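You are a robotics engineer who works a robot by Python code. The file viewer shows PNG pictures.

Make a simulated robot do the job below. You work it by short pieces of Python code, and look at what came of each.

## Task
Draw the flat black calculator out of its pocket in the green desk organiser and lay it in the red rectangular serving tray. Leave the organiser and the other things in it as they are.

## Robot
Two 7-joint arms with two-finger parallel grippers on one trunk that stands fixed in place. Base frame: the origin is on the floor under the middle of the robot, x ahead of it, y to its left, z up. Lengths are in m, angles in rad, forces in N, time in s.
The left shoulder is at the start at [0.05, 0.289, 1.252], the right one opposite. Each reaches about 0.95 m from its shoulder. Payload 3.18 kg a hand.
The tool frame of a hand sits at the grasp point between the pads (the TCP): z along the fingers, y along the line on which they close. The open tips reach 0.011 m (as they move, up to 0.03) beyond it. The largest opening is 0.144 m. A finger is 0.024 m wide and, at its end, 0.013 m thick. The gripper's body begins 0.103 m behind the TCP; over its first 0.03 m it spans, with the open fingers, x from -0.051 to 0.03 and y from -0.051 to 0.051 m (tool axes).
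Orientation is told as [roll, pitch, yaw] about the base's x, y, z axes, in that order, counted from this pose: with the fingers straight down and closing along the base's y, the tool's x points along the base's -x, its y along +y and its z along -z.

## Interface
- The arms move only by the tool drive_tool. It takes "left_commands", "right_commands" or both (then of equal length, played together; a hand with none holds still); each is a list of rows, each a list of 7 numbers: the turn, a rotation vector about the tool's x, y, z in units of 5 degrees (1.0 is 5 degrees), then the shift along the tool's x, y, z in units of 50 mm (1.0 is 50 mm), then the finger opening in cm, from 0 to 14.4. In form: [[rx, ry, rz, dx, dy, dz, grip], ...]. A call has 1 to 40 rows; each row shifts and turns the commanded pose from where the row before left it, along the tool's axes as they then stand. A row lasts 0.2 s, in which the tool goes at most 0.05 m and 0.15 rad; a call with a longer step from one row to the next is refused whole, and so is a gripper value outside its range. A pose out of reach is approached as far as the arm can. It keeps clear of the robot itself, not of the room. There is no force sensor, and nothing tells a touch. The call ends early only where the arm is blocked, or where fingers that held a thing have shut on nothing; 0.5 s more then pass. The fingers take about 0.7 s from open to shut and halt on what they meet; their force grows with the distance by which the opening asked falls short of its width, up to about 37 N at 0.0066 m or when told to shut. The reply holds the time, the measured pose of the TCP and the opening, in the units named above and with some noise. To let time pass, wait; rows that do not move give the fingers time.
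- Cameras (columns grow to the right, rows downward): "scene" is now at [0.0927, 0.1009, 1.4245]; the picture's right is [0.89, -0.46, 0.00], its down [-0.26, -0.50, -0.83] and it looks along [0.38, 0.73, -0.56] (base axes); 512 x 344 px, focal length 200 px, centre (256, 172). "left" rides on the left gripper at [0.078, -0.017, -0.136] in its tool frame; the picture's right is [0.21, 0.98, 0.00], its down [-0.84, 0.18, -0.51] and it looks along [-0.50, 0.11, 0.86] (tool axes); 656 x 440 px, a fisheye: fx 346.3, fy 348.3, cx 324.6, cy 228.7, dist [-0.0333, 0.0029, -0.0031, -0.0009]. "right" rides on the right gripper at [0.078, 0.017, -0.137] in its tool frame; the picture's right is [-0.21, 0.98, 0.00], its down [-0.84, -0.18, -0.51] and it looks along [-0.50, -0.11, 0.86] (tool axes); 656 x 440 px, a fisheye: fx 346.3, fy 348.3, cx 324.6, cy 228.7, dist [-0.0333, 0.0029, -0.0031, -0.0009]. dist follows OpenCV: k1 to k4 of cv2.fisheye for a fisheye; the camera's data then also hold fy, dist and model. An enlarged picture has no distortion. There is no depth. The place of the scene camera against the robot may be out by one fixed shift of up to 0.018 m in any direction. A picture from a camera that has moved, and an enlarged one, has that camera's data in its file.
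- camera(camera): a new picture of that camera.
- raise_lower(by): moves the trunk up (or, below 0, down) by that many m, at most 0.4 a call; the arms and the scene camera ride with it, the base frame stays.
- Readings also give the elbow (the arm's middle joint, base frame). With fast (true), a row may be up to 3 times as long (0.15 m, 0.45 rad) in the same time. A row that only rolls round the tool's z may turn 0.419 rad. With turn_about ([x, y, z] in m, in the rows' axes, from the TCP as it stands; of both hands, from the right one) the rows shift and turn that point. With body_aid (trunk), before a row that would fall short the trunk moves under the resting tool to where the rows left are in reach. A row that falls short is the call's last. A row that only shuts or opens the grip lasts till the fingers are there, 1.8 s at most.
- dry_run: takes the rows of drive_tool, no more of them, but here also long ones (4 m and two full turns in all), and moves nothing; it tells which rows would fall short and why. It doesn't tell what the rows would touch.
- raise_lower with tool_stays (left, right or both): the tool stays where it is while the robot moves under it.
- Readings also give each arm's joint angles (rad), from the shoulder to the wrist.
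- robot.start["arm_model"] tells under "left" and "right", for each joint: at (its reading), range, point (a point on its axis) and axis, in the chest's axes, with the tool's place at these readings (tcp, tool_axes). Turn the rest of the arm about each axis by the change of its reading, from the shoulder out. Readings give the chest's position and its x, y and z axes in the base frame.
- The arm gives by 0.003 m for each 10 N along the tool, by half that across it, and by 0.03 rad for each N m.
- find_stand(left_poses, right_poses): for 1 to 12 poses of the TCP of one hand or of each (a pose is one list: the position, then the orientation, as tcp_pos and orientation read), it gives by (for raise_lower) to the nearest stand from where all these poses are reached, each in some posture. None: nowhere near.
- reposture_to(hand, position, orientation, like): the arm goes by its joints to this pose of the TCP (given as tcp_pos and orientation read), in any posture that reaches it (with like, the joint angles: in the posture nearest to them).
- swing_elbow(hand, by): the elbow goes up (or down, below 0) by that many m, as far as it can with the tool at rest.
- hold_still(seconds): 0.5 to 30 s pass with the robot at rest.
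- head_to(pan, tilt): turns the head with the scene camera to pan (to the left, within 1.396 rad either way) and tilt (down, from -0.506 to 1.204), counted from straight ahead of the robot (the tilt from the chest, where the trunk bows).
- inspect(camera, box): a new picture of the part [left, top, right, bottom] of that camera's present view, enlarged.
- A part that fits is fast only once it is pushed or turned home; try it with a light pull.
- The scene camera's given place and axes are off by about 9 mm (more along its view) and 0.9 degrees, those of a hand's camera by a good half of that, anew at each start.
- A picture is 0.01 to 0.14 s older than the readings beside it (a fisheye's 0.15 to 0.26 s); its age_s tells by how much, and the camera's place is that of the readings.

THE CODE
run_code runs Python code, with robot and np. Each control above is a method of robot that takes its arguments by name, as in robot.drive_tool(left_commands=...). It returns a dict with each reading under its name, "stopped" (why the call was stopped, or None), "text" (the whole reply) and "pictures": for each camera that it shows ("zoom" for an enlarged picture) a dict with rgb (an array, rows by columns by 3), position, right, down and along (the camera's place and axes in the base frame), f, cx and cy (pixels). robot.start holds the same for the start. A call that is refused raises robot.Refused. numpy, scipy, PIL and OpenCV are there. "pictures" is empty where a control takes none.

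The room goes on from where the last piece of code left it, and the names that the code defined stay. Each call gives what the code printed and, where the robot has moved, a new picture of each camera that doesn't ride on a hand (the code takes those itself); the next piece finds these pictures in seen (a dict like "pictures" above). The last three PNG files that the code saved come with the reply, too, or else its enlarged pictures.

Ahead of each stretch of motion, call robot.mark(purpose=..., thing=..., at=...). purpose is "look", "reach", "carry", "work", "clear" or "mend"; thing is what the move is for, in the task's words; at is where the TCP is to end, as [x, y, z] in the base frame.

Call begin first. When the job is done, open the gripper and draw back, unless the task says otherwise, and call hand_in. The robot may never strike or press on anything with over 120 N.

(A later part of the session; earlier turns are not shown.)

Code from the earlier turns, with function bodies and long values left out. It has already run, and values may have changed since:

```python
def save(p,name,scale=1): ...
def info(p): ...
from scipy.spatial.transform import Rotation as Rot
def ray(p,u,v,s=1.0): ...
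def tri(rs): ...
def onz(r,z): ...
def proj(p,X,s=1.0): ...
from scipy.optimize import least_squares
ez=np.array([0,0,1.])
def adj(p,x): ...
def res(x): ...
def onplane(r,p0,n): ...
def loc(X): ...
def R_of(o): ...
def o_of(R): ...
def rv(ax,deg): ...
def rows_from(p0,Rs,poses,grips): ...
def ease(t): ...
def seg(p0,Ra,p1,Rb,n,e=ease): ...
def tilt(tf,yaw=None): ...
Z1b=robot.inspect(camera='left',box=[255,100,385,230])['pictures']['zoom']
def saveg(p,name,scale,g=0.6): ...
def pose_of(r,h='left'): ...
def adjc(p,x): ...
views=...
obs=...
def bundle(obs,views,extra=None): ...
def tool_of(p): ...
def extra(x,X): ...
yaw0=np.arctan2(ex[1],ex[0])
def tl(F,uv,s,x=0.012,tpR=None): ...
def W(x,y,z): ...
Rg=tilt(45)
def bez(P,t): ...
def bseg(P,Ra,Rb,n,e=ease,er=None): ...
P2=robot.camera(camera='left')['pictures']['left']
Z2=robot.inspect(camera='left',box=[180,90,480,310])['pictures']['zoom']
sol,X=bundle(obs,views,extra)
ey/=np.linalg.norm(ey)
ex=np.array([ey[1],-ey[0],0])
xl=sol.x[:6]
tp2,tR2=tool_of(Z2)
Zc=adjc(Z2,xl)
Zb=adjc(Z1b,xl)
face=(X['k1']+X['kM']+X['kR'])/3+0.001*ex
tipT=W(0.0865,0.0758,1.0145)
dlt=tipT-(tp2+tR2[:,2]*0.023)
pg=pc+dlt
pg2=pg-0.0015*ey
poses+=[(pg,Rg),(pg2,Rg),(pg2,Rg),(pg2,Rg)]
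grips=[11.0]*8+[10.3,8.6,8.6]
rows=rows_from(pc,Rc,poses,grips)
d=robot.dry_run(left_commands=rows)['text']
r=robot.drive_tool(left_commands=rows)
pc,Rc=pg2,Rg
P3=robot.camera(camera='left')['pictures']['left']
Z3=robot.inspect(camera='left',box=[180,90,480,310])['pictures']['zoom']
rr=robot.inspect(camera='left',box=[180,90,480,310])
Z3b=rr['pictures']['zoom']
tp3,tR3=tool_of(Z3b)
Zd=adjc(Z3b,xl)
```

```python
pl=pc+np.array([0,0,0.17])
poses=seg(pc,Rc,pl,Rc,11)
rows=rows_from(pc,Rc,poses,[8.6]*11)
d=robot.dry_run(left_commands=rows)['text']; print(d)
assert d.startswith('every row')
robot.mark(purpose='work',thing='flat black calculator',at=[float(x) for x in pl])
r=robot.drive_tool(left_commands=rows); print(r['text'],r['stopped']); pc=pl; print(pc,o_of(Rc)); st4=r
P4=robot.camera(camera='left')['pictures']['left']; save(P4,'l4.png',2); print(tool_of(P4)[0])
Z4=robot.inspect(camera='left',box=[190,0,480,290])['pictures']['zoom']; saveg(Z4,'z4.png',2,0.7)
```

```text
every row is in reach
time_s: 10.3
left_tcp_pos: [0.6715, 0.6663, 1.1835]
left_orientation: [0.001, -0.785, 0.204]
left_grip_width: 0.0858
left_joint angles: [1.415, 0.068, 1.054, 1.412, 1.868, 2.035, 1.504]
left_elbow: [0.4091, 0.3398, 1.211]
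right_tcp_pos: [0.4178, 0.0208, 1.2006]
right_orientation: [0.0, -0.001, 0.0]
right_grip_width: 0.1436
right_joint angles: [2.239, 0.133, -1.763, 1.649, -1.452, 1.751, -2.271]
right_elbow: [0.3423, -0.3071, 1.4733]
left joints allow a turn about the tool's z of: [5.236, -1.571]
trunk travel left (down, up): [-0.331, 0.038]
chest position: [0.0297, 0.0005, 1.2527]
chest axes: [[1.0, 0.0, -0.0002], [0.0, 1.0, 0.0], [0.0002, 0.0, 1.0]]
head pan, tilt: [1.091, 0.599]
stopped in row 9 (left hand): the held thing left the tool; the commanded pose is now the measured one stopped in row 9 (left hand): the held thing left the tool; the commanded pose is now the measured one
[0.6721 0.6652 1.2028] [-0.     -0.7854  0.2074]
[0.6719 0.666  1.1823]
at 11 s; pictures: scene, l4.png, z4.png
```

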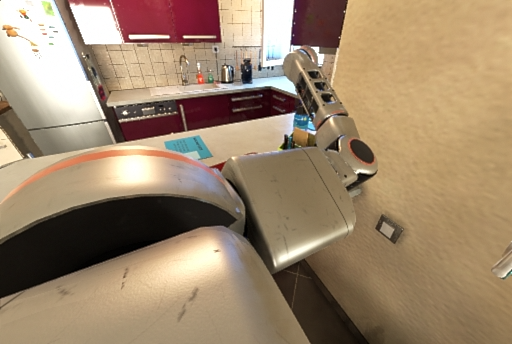

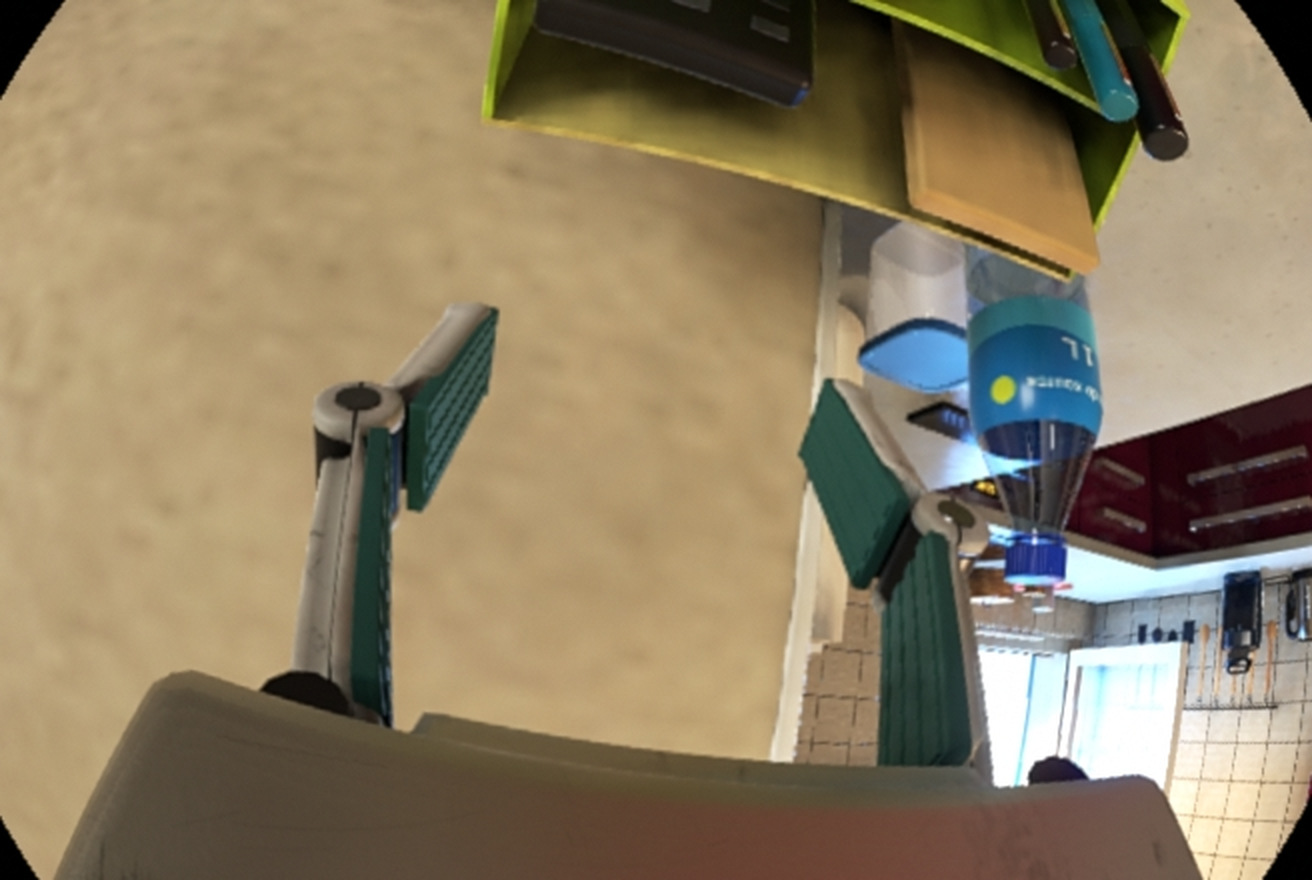

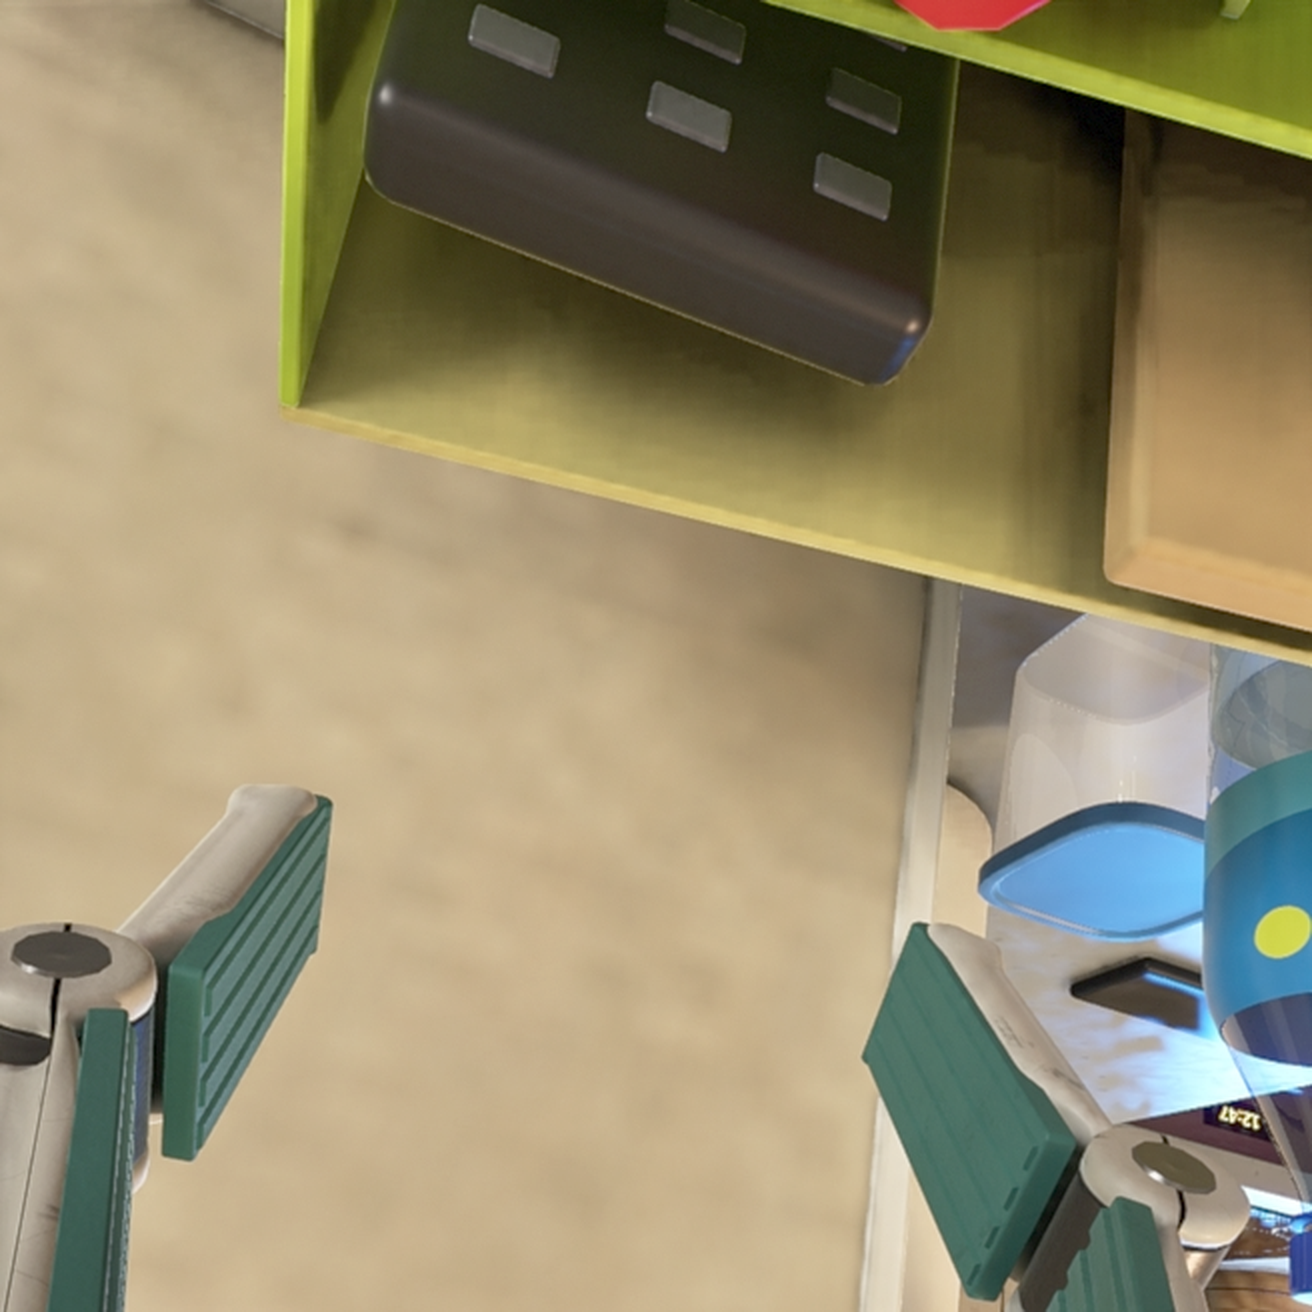

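```python
Z4b=robot.inspect(camera='left',box=[235,0,425,80])['pictures']['zoom']; saveg(Z4b,'z4b.png',2,0.5); info(Z4b)
Ze=adjc(Z4,xl)
for n in ['k1','kM','kR','back','nb','rpen']: print(n,proj(Ze,X[n],2))
print('B2',proj(adjc(P4,xl),X['B2'],2))
# keys in calculator frame: x thickness (face=0), y width, z up (top key row=0)
kp={(-1,0):(514,40),(0,0):(688,117),(1,0):(853,186),(0,-1):(705,31),(1,-1):(864,101)}
Bm=np.array([ex,ey,ez]).T
def fit(x):
    R=Bm@Rot.from_rotvec(x[3:]).as_matrix(); o=X['kM']+Bm@x[:3]
    return np.concatenate([proj(Ze,o+R@[0,i*0.0298,j*0.0196],2)-uv for (i,j),uv in kp.items()])
s=least_squares(fit,np.zeros(6)); print(s.x[:3],np.degrees(s.x[3:]),s.fun)
rs=robot.inspect(camera='scene',box=[265,105,365,175])['pictures']['zoom']; save(rs,'s4.png',2)
rr=robot.inspect(camera='right',box=[560,150,656,280])['pictures']['zoom']; save(rr,'r4.png',1.5)
```

```text
{'position': array([0.5269, 0.6192, 1.2229]), 'right': array([-0.3404,  0.9287, -0.1473]), 'down': array([0.1939, 0.2226, 0.9555]), 'along': array([ 0.9201,  0.2967, -0.2558]), 'f': 961.6, 'cx': 307.9, 'cy': 942.0, 'age_s': 0.201}
k1 [571.247 121.132]
kM [740.6656 170.8252]
kR [906.1475 217.0685]
back [280.4624 413.0143]
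nb [1105.6327  576.794 ]
rpen [ 992.7762 -113.3613]
B2 [1189.9343   13.6452]
[-0.0074 -0.0107  0.001 ] [ 0.7859 -0.3891 -7.3564] [-0.4217  0.7861  0.8106 -1.05   -0.4658  0.1773  0.0241 -0.5433  0.0561
  0.6301]
at 11 s; pictures: z4b.png, s4.png, r4.png
```

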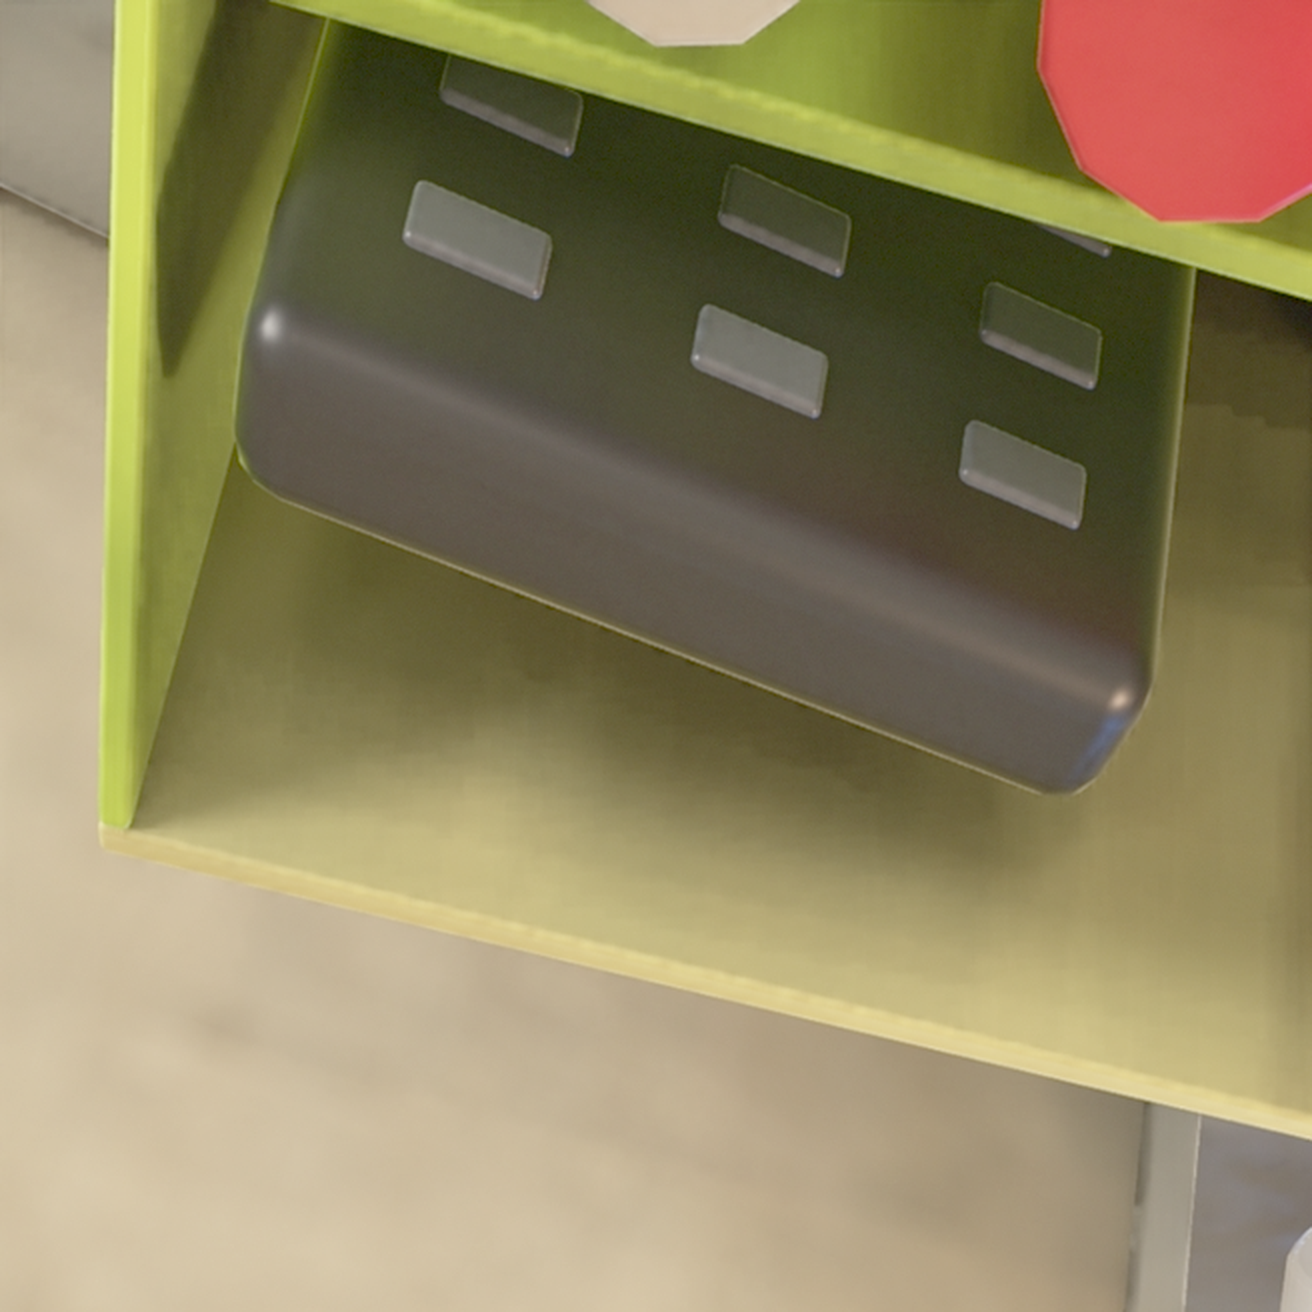

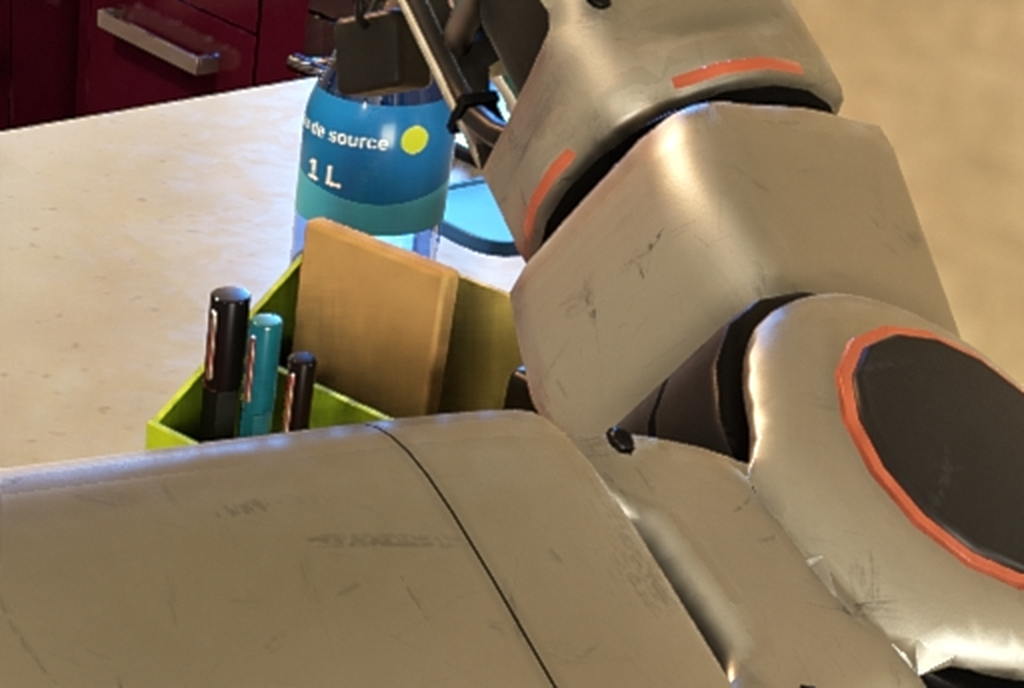

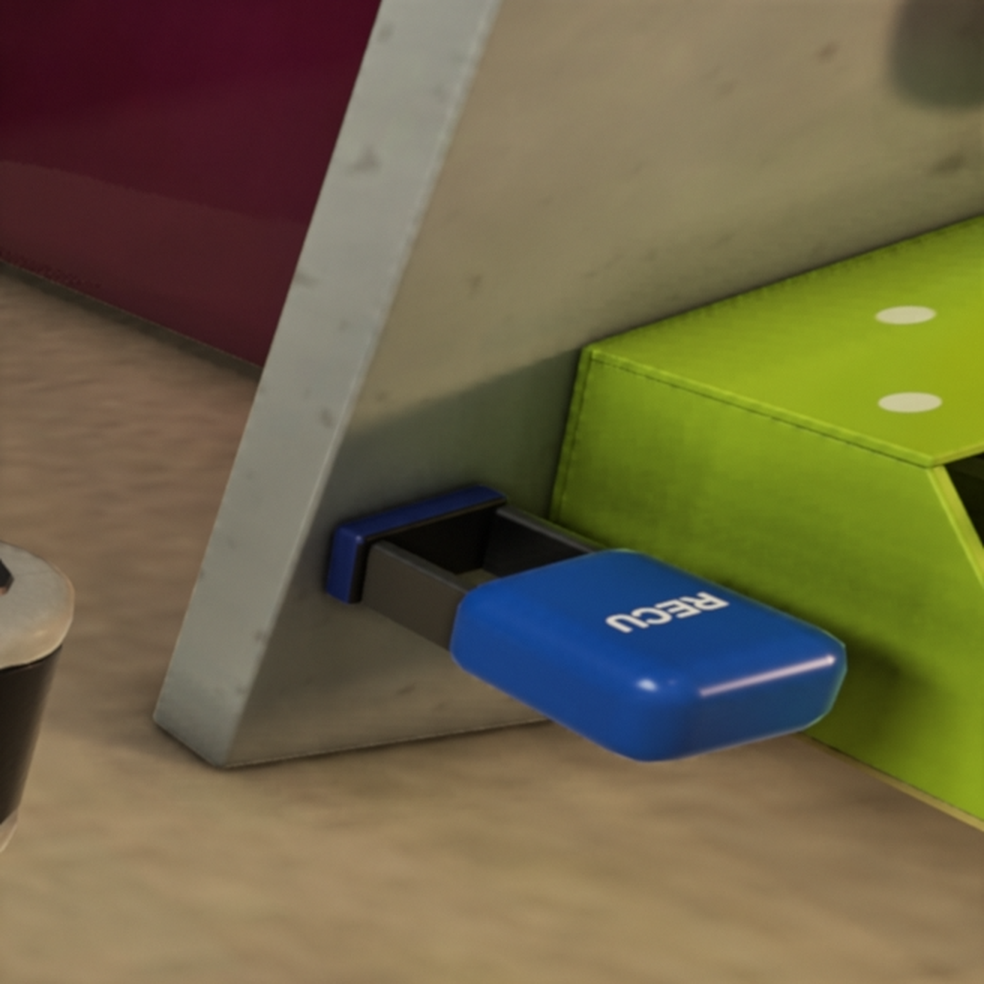

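```python
Zf=adjc(Z4b,xl)
def fit_calc(Zv,kp,s=2,upright=True):
    def f(x):
        R=Bm@Rot.from_rotvec(x[3:]).as_matrix(); o=X['kM']+Bm@x[:3]
        out=[proj(Zv,o+R@[0,i*0.0298,j*0.0196],s)-uv for (i,j),uv in kp.items()]
        if upright: out+=[[x[2]/0.0003,x[3]/0.001,x[4]/0.001]]
        return np.concatenate(out)
    q=least_squares(f,np.zeros(6)); print(q.x[:3],np.degrees(q.x[3:]),np.abs(q.fun).max())
    return X['kM']+Bm@q.x[:3],Bm@Rot.from_rotvec(q.x[3:]).as_matrix()
kp2={(-1,0):(477,240),(0,0):(760,361),(1,0):(1022,474),(0,-1):(785,220),(1,-1):(1041,335)}
fit_calc(Zf,kp2,upright=False)
co,cR=fit_calc(Zf,kp2)
def cl(Xw): return cR.T@(Xw-co)
for n,uv in [('eL',(325,20)),('eL2',(248,320)),('eR',(1195,275)),('eR2',(1155,670))]:
    print(n,cl(onplane(ray(Zf,*uv,2),co+0.005*cR[:,0],cR[:,0])))
print('topback',cl(onz(ray(Zf,660,648,2),1.0455)))
for n,c in [('near face',[0.001,-0.0495,0.02]),('near back',[0.018,-0.0495,0.02]),('far face',[0.001,0.0495,0.02]),('far back',[0.018,0.0495,0.02])]: print(n,loc(co+cR@c))
# wall top and divider
for uv in [(130,825),(160,10)]:
    nrm=-0.524*ex+0.852*ez; print('wall inner',loc(onplane(ray(Zf,*uv,2),X['back'],nrm)))
print('div',loc(onz(ray(Zf,700,125,2),1.011)),loc(onz(ray(Zf,700,95,2),1.011)))
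for z in [1.005,1.008,1.011,1.014]: print(z,loc(onz(ray(Zf,700,125,2),z))[0],loc(onz(ray(Zd,690,570,2),z))[0],loc(onz(ray(Zb,660,556,2),z))[0])
pc,Rc=pose_of(st4)
for yw in [90,-90]:
    Rb=tilt(0,np.degrees(yaw0)-7.4+yw); pb=W(0.08,0.064,1.046)
    print(yw,robot.dry_run(left_commands=rows_from(pc,Rc,[(pb+[0,0,0.08],Rb),(pb,Rb),(pb+[0,0,0.15],Rb)],[4]*3))['text'])
```

```text
[-0.0073 -0.0106  0.001 ] [ 0.3668  0.4674 -7.7279] 0.5721972569347145
[-0.007  -0.0105  0.0005] [ 0.027   0.0211 -7.8795] 1.7517542741206853
eL [ 0.005  -0.0495 -0.0266]
eL2 [ 0.005  -0.0492  0.0146]
eR [ 0.005   0.0501 -0.0466]
eR2 [0.005  0.0498 0.0122]
topback [ 0.0186 -0.002   0.019 ]
near face [0.0657 0.0142 1.0465]
near back [0.0826 0.0119 1.0465]
far face [0.0793 0.1123 1.0465]
far back [0.0961 0.11   1.0465]
wall inner [0.1135 0.0031 1.0629]
wall inner [0.0551 0.0037 1.027 ]
div [0.0624 0.0531 1.011 ] [0.0599 0.0527 1.011 ]
1.005 0.06626256322044895 0.07883321619684304 0.0676139260282406
1.008 0.06433451894936833 0.07242394802669462 0.06517293869661639
1.011 0.062406474678287784 0.06601467985654666 0.06273195136499232
1.014 0.06047843040720715 0.05960541168639814 0.060290964033368116
90 left hand would fall short: row 1, 2, 3 (row 1: joint 7 at its end (1 is at the shoulder); short by 0.014 m and 0.384 rad; no clear posture reaches the last pose from here; it does with the tool turned by [0.035, -0.524, 0.0] rad about the base axes; with body_aid the robot looks for a place from which the rows are in reach)
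-90 left hand would fall short: row 1, 2, 3 (row 1: the arm is stretched; short by 0.019 m and 0.576 rad; no clear posture reaches the last pose from here; it does with the tool turned by [0.401, -0.349, 0.0] rad about the base axes; with body_aid the robot looks for a place from which the rows are in reach)
at 11 s; pictures: scene
```

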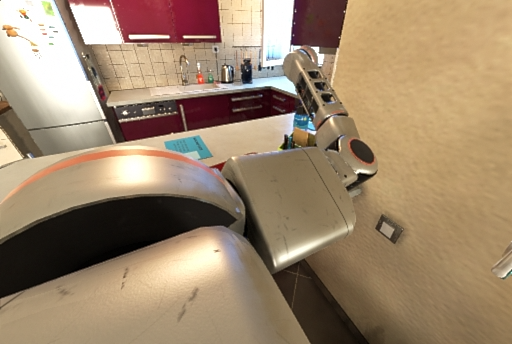

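```python
cyaw=np.degrees(np.arctan2(cR[1,0],cR[0,0])); print(cyaw)
Rg2=tilt(45,cyaw+0.1)
tp4,tR4=tool_of(P4)
tipH=co+cR@np.array([0.0075,0.002,0]); tipH[2]=1.043+0.016
ph=pc+(tipH-Rg2[:,2]*0.0205-tp4); print(ph)
n=10
poses=seg(pc,Rc,ph,Rg2,n,e=lambda t:ease(1-(1-t)**1.25))
grips=[8.6+(11.0-8.6)*min(1,(i+1)/3) for i in range(n)]
rows=rows_from(pc,Rc,poses,grips); print(np.array(rows))
d=robot.dry_run(left_commands=rows)['text']; print(d)
assert d.startswith('every row')
robot.mark(purpose='mend',thing='flat black calculator',at=[float(x) for x in ph])
r=robot.drive_tool(left_commands=rows); print(r['text'],r['stopped']); pc,Rc=ph,Rg2; print(pc,o_of(Rc)); st5=r
P5=robot.camera(camera='left')['pictures']['left']; save(P5,'l5.png',2); print(tool_of(P5)[0])
Z5=robot.inspect(camera='left',box=[180,90,480,310])['pictures']['zoom']; saveg(Z5,'z5.png',2,0.6)
```

```text
4.0098867238689495
[0.6682 0.658  1.0747]
[[ 0.0454 -0.0002  0.0449  0.0674 -0.0063  0.0616  9.4   ]
 [ 0.1159 -0.0005  0.1147  0.1719 -0.0161  0.1573 10.2   ]
 [ 0.1583 -0.0007  0.1567  0.2346 -0.0222  0.2152 11.    ]
 [ 0.1764 -0.0008  0.1746  0.261  -0.025   0.24   11.    ]
 [ 0.1737 -0.0008  0.1719  0.2567 -0.0249  0.2367 11.    ]
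 [ 0.1543 -0.0007  0.1527  0.2278 -0.0224  0.2106 11.    ]
 [ 0.1226 -0.0006  0.1214  0.1807 -0.0179  0.1676 11.    ]
 [ 0.0835 -0.0004  0.0827  0.123  -0.0123  0.1143 11.    ]
 [ 0.043  -0.0002  0.0426  0.0634 -0.0064  0.059  11.    ]
 [ 0.0099 -0.      0.0098  0.0145 -0.0015  0.0135 11.    ]]
every row is in reach
time_s: 13.2
left_tcp_pos: [0.6682, 0.6583, 1.0755]
left_orientation: [0.0, -0.788, 0.068]
left_grip_width: 0.1097
left_joint angles: [1.267, 0.049, 1.199, 1.445, 2.044, 1.979, 1.335]
left_elbow: [0.398, 0.3371, 1.153]
right_tcp_pos: [0.418, 0.0209, 1.2007]
right_orientation: [0.0, -0.001, 0.0]
right_grip_width: 0.1436
right_joint angles: [2.239, 0.133, -1.763, 1.649, -1.452, 1.751, -2.271]
right_elbow: [0.3423, -0.3071, 1.4733]
left joints allow a turn about the tool's z of: [4.887, -1.745]
trunk travel left (down, up): [-0.331, 0.038]
chest position: [0.0298, 0.0006, 1.2527]
chest axes: [[1.0, 0.0, -0.0003], [0.0, 1.0, -0.0001], [0.0003, 0.0001, 1.0]]
head pan, tilt: [1.091, 0.599] None
[0.6682 0.658  1.0747] [-0.     -0.7854  0.0717]
[0.6676 0.6579 1.0735]
at 13 s; pictures: scene, l5.png, z5.png
```

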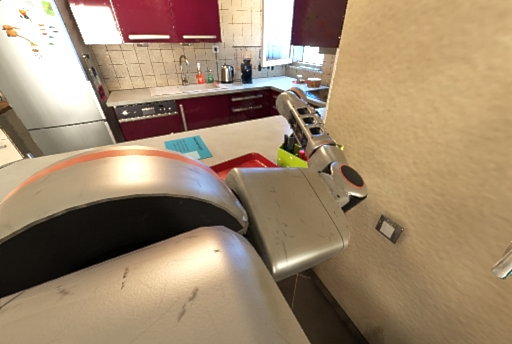

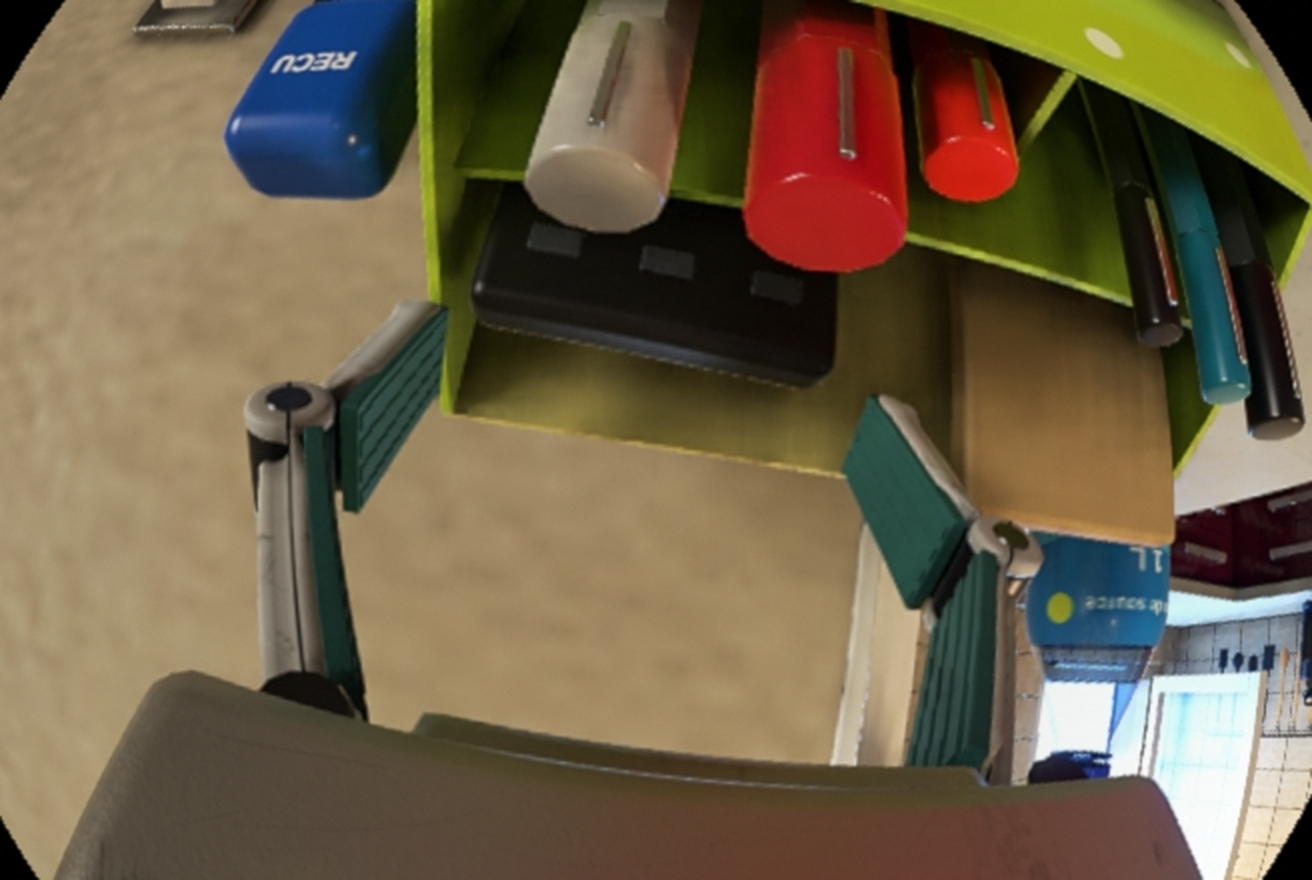

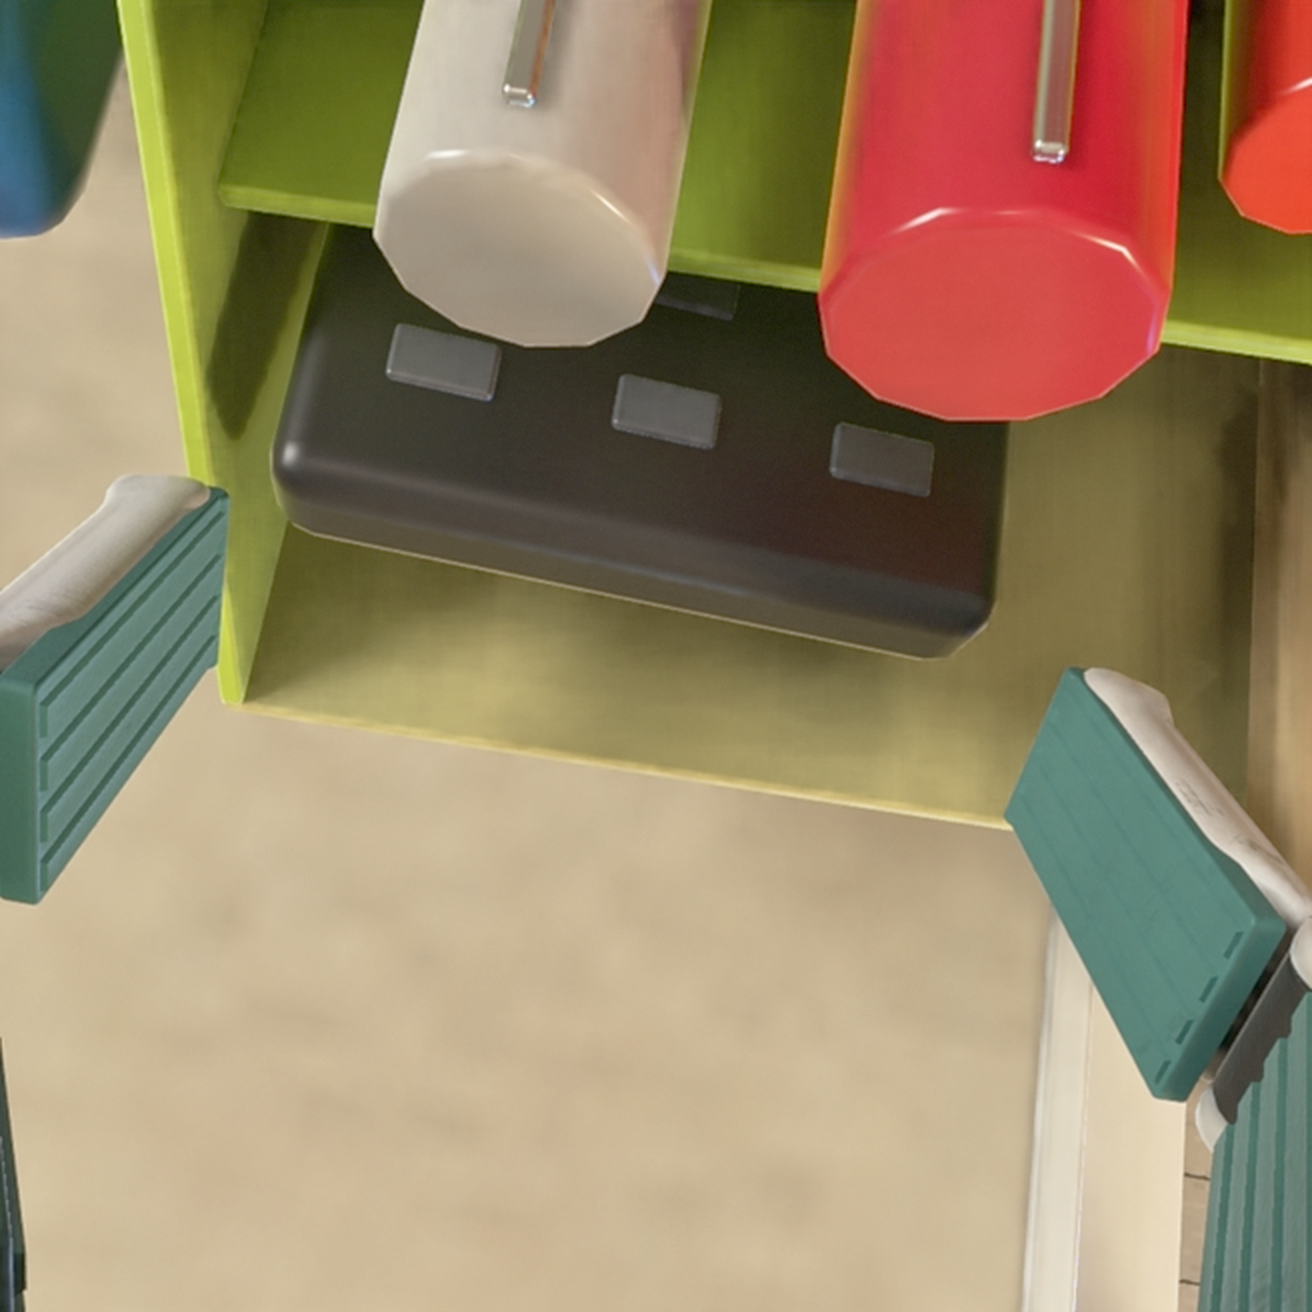

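```python
Zg=adjc(Z5,xl); tp5,tR5=tool_of(Z5)
kp3={(-1,0):(444,362),(0,0):(666,411),(1,0):(882,459)}
co5,cR5=fit_calc(Zg,kp3)
print('back',proj(Zg,X['back'],2),'rclip',proj(Zg,X['rclip'],2))
for k in kp3: print(k,loc(tri([ray(Zg,*kp3[k],2),ray(Zf,*kp2[k],2)])[0]))
for n,t in [('near low inner',[0.012,-0.0551,0.021]),('near low outer',[0.012,-0.0681,0.021]),('near up inner',[-0.012,-0.0551,0.021]),('near up outer',[-0.012,-0.0681,0.021]),('far low inner',[0.012,0.0545,0.020]),('far low outer',[0.012,0.0675,0.020])]:
    q=tp5+tR5@t; l=loc(q); print(n,l,'above wall',l[2]-(1.027+(l[0]-0.0551)*0.615),'calc',cR5.T@(q-co5))
```

```text
[-0.008  -0.0113 -0.0001] [ 0.0023 -0.0002 -8.0312] 0.8308816997916892
back [228.7156 719.7508] rclip [1052.7999  160.3768]
(-1, 0) [0.0687 0.0331 1.0244]
(0, 0) [0.073  0.0629 1.0244]
(1, 0) [0.0774 0.0929 1.0243]
near low inner [0.0626 0.0112 1.0501] above wall 0.018539282645358313 calc [-0.0006 -0.052   0.0243]
near low outer [ 0.0608 -0.0016  1.0501] above wall 0.01963618282807733 calc [-0.0006 -0.065   0.0243]
near up inner [0.0794 0.0089 1.0671] above wall 0.02522338485089315 calc [ 0.0163 -0.0519  0.0413]
near up outer [ 0.0776 -0.004   1.0671] above wall 0.026320285033612167 calc [ 0.0164 -0.0649  0.0413]
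far low inner [0.077  0.1199 1.0509] above wall 0.010428909852599366 calc [-0.0015  0.0576  0.025 ]
far low outer [0.0788 0.1328 1.0509] above wall 0.00933200966988057 calc [-0.0016  0.0706  0.025 ]
at 13 s; pictures: none, as the robot has not moved
```

```python
cx_,cy_=cR5[:,0].copy(),cR5[:,1].copy()
pa=pc+np.array([0,0,-0.017])-0.001*cy_
pb=pa+0.0135*cy_
robot.mark(purpose='mend',thing='flat black calculator',at=[float(x) for x in pb])
rows=rows_from(pc,Rc,seg(pc,Rc,pa,Rc,4),[11.0]*4)
r=robot.drive_tool(left_commands=rows); pc=pa; err=pose_of(r)[0]-pc; print(err,r['left_orientation'],r['stopped'])
if r['stopped'] is None and np.linalg.norm(err)<0.002:
    rows=rows_from(pc,Rc,seg(pc,Rc,pb,Rc,5),[11.0]*5)
    r=robot.drive_tool(left_commands=rows); pc=pb; err=pose_of(r)[0]-pc; print(err,r['left_orientation'],r['stopped'],r['left_grip_width'])
Z6=robot.inspect(camera='left',box=[180,90,480,310])['pictures']['zoom']; saveg(Z6,'z6.png',2,0.6)
```

```text
[-0.0005 -0.0002 -0.0009] [0.0, -0.788, 0.068] None
[-0.0007 -0.0012  0.0005] [-0.002, -0.788, 0.069] None 0.1097
at 16 s; pictures: scene, z6.png
```

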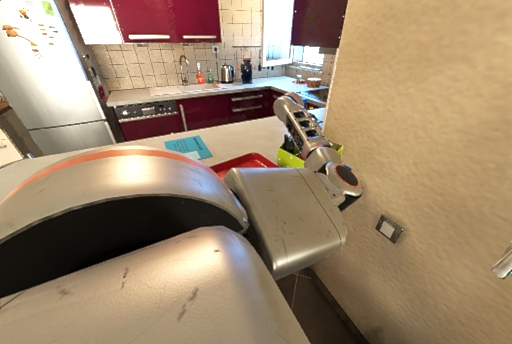

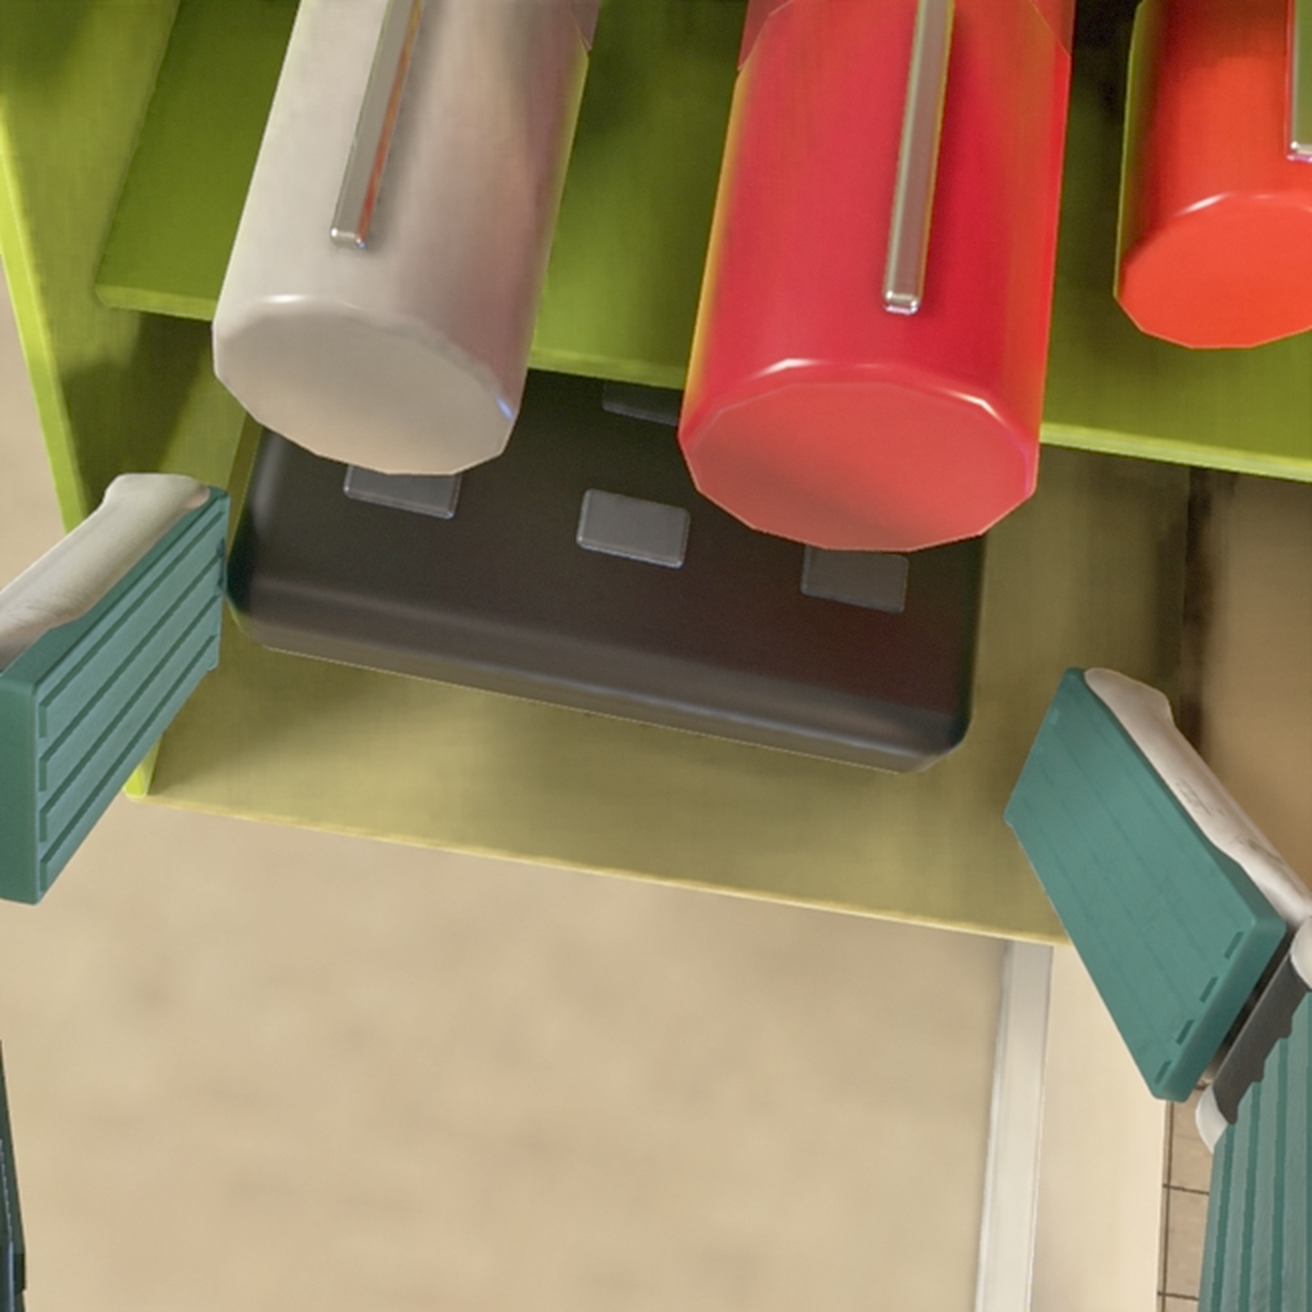

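```python
Zh=adjc(Z6,xl); tp6,tR6=tool_of(Z6)
kp4={(-1,0):(403,479),(0,0):(633,528),(1,0):(855,575)}
fit_calc(Zh,kp4,upright=False)
co6,cR6=fit_calc(Zh,kp4)
print('back',proj(Zh,X['back'],2))
nrm=-0.524*ex+0.852*ez
for uv in [(150,795),(82,515)]: print('wall inner',loc(onplane(ray(Zh,*uv,2),X['back']-[0,0,0.0015],nrm)))
for n,uv in [('eL',(263,430)),('eL2',(229,575)),('eR',(985,545)),('eR2',(972,715))]:
    q=onplane(ray(Zh,*uv,2),co6+0.005*cR6[:,0],cR6[:,0]); print(n,cR6.T@(q-co6),tR6.T@(q-tp6))
for n,t in [('near low inner',[0.012,-0.0551,0.021]),('near low outer',[0.012,-0.0681,0.021]),('near up inner',[-0.012,-0.0551,0.021]),('near up outer',[-0.012,-0.0681,0.021]),('far low inner',[0.012,0.0545,0.020]),('far up outer',[-0.012,0.0675,0.020])]:
    q=tp6+tR6@t; l=loc(q); print(n,l,'calc',cR6.T@(q-co6))
```

```text
[-0.0077 -0.0018  0.0017] [ 3.2959 47.6508 -6.9365] 0.09595577731693083
[-0.0065 -0.0019  0.001 ] [ 0.0082 -0.0005 -7.6965] 3.3593665963029156
back [132.9964 800.572 ]
wall inner [0.1156 0.0021 1.0627]
wall inner [0.0727 0.0011 1.0363]
eL [ 0.005  -0.0495 -0.0052] [ 0.016  -0.0544  0.0353]
eL2 [ 0.005  -0.0491  0.0155] [ 0.0013 -0.0541  0.0207]
eR [ 0.005   0.0494 -0.011 ] [0.0201 0.0445 0.0388]
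eR2 [0.005  0.0497 0.0143] [0.0022 0.0448 0.021 ]
near low inner [0.0629 0.0227 1.0347] calc [-0.0024 -0.0501  0.0077]
near low outer [0.0611 0.0098 1.0347] calc [-0.0024 -0.0631  0.0078]
near up inner [0.0796 0.0204 1.0517] calc [ 0.0145 -0.0501  0.0247]
near up outer [0.0778 0.0076 1.0518] calc [ 0.0145 -0.0631  0.0248]
far low inner [0.0773 0.1314 1.035 ] calc [-0.0026  0.0595  0.008 ]
far up outer [0.0959 0.142  1.052 ] calc [0.0144 0.0725 0.025 ]
at 16 s; pictures: none, as the robot has not moved
```

```python
pg=pc+0.009*cx_-0.001*cy_+np.array([0,0,-0.028])
poses=bseg([pc,pc-0.001*cy_+[0,0,-0.008],pg],Rc,Rc,6)+[(pg,Rc)]*4
grips=[11.0]*7+[10.3,0,0]
rows=rows_from(pc,Rc,poses,grips)
robot.mark(purpose='mend',thing='flat black calculator',at=[float(x) for x in pg])
r=robot.drive_tool(left_commands=rows); pc=pg; print(pose_of(r)[0]-pc,r['left_orientation'],r['stopped'],r['left_grip_width'],r['time_s'])
Z7=robot.inspect(camera='left',box=[180,90,480,310])['pictures']['zoom']; saveg(Z7,'z7.png',2,0.6)
```

```text
[ 0.0013 -0.0013  0.0006] [0.0, -0.788, 0.068] None 0.1001 18.5
at 19 s; pictures: scene, z7.png
```

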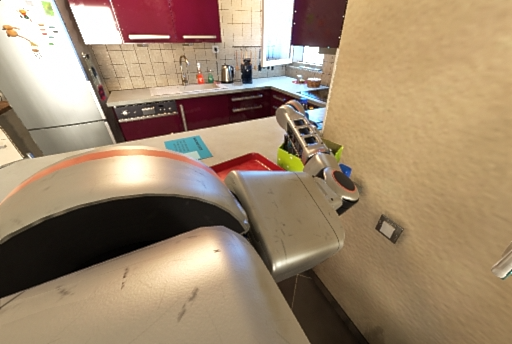

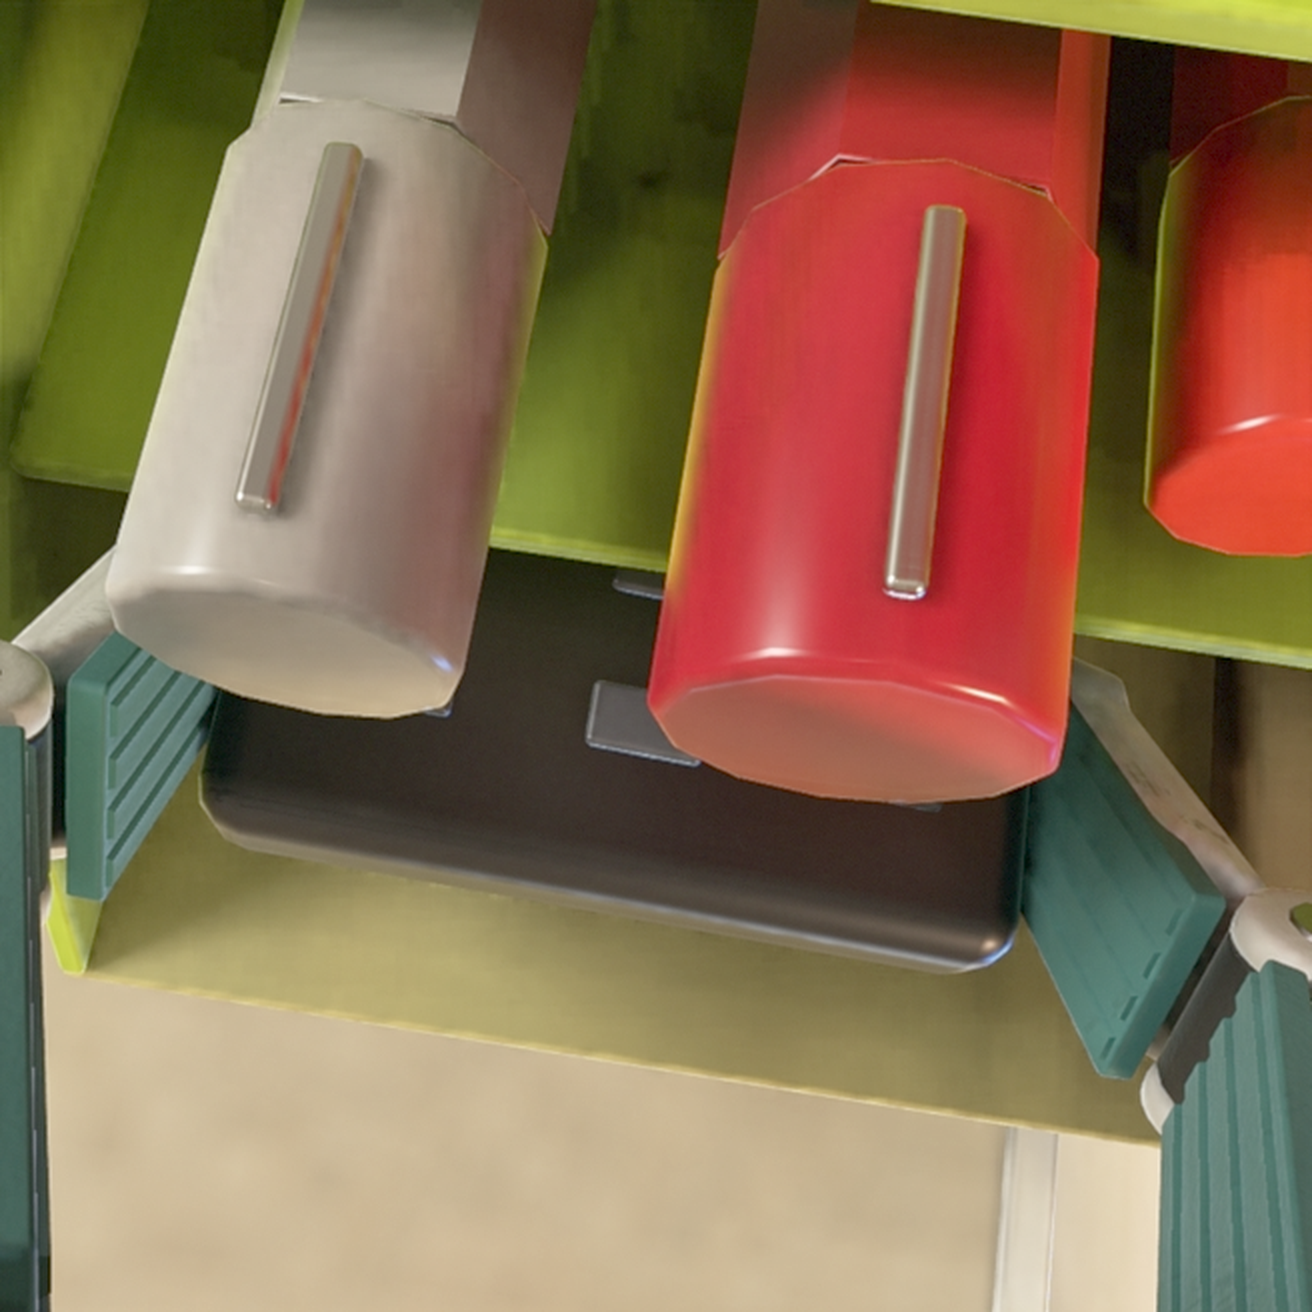

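```python
pl=pc+np.array([0,0,0.035])
rows=rows_from(pc,Rc,seg(pc,Rc,pl,Rc,6),[0]*6)
robot.mark(purpose='work',thing='flat black calculator',at=[float(x) for x in pl])
r=robot.drive_tool(left_commands=rows); pc=pl; print(pose_of(r)[0]-pc,r['left_orientation'],r['stopped'],r['left_grip_width'],r['time_s'])
Z8=robot.inspect(camera='left',box=[180,90,480,310])['pictures']['zoom']; saveg(Z8,'z8.png',2,0.6)
```

```text
[ 0.0015 -0.0011 -0.0005] [0.0, -0.788, 0.068] None 0.1001 20.1
at 20 s; pictures: scene, z8.png
```

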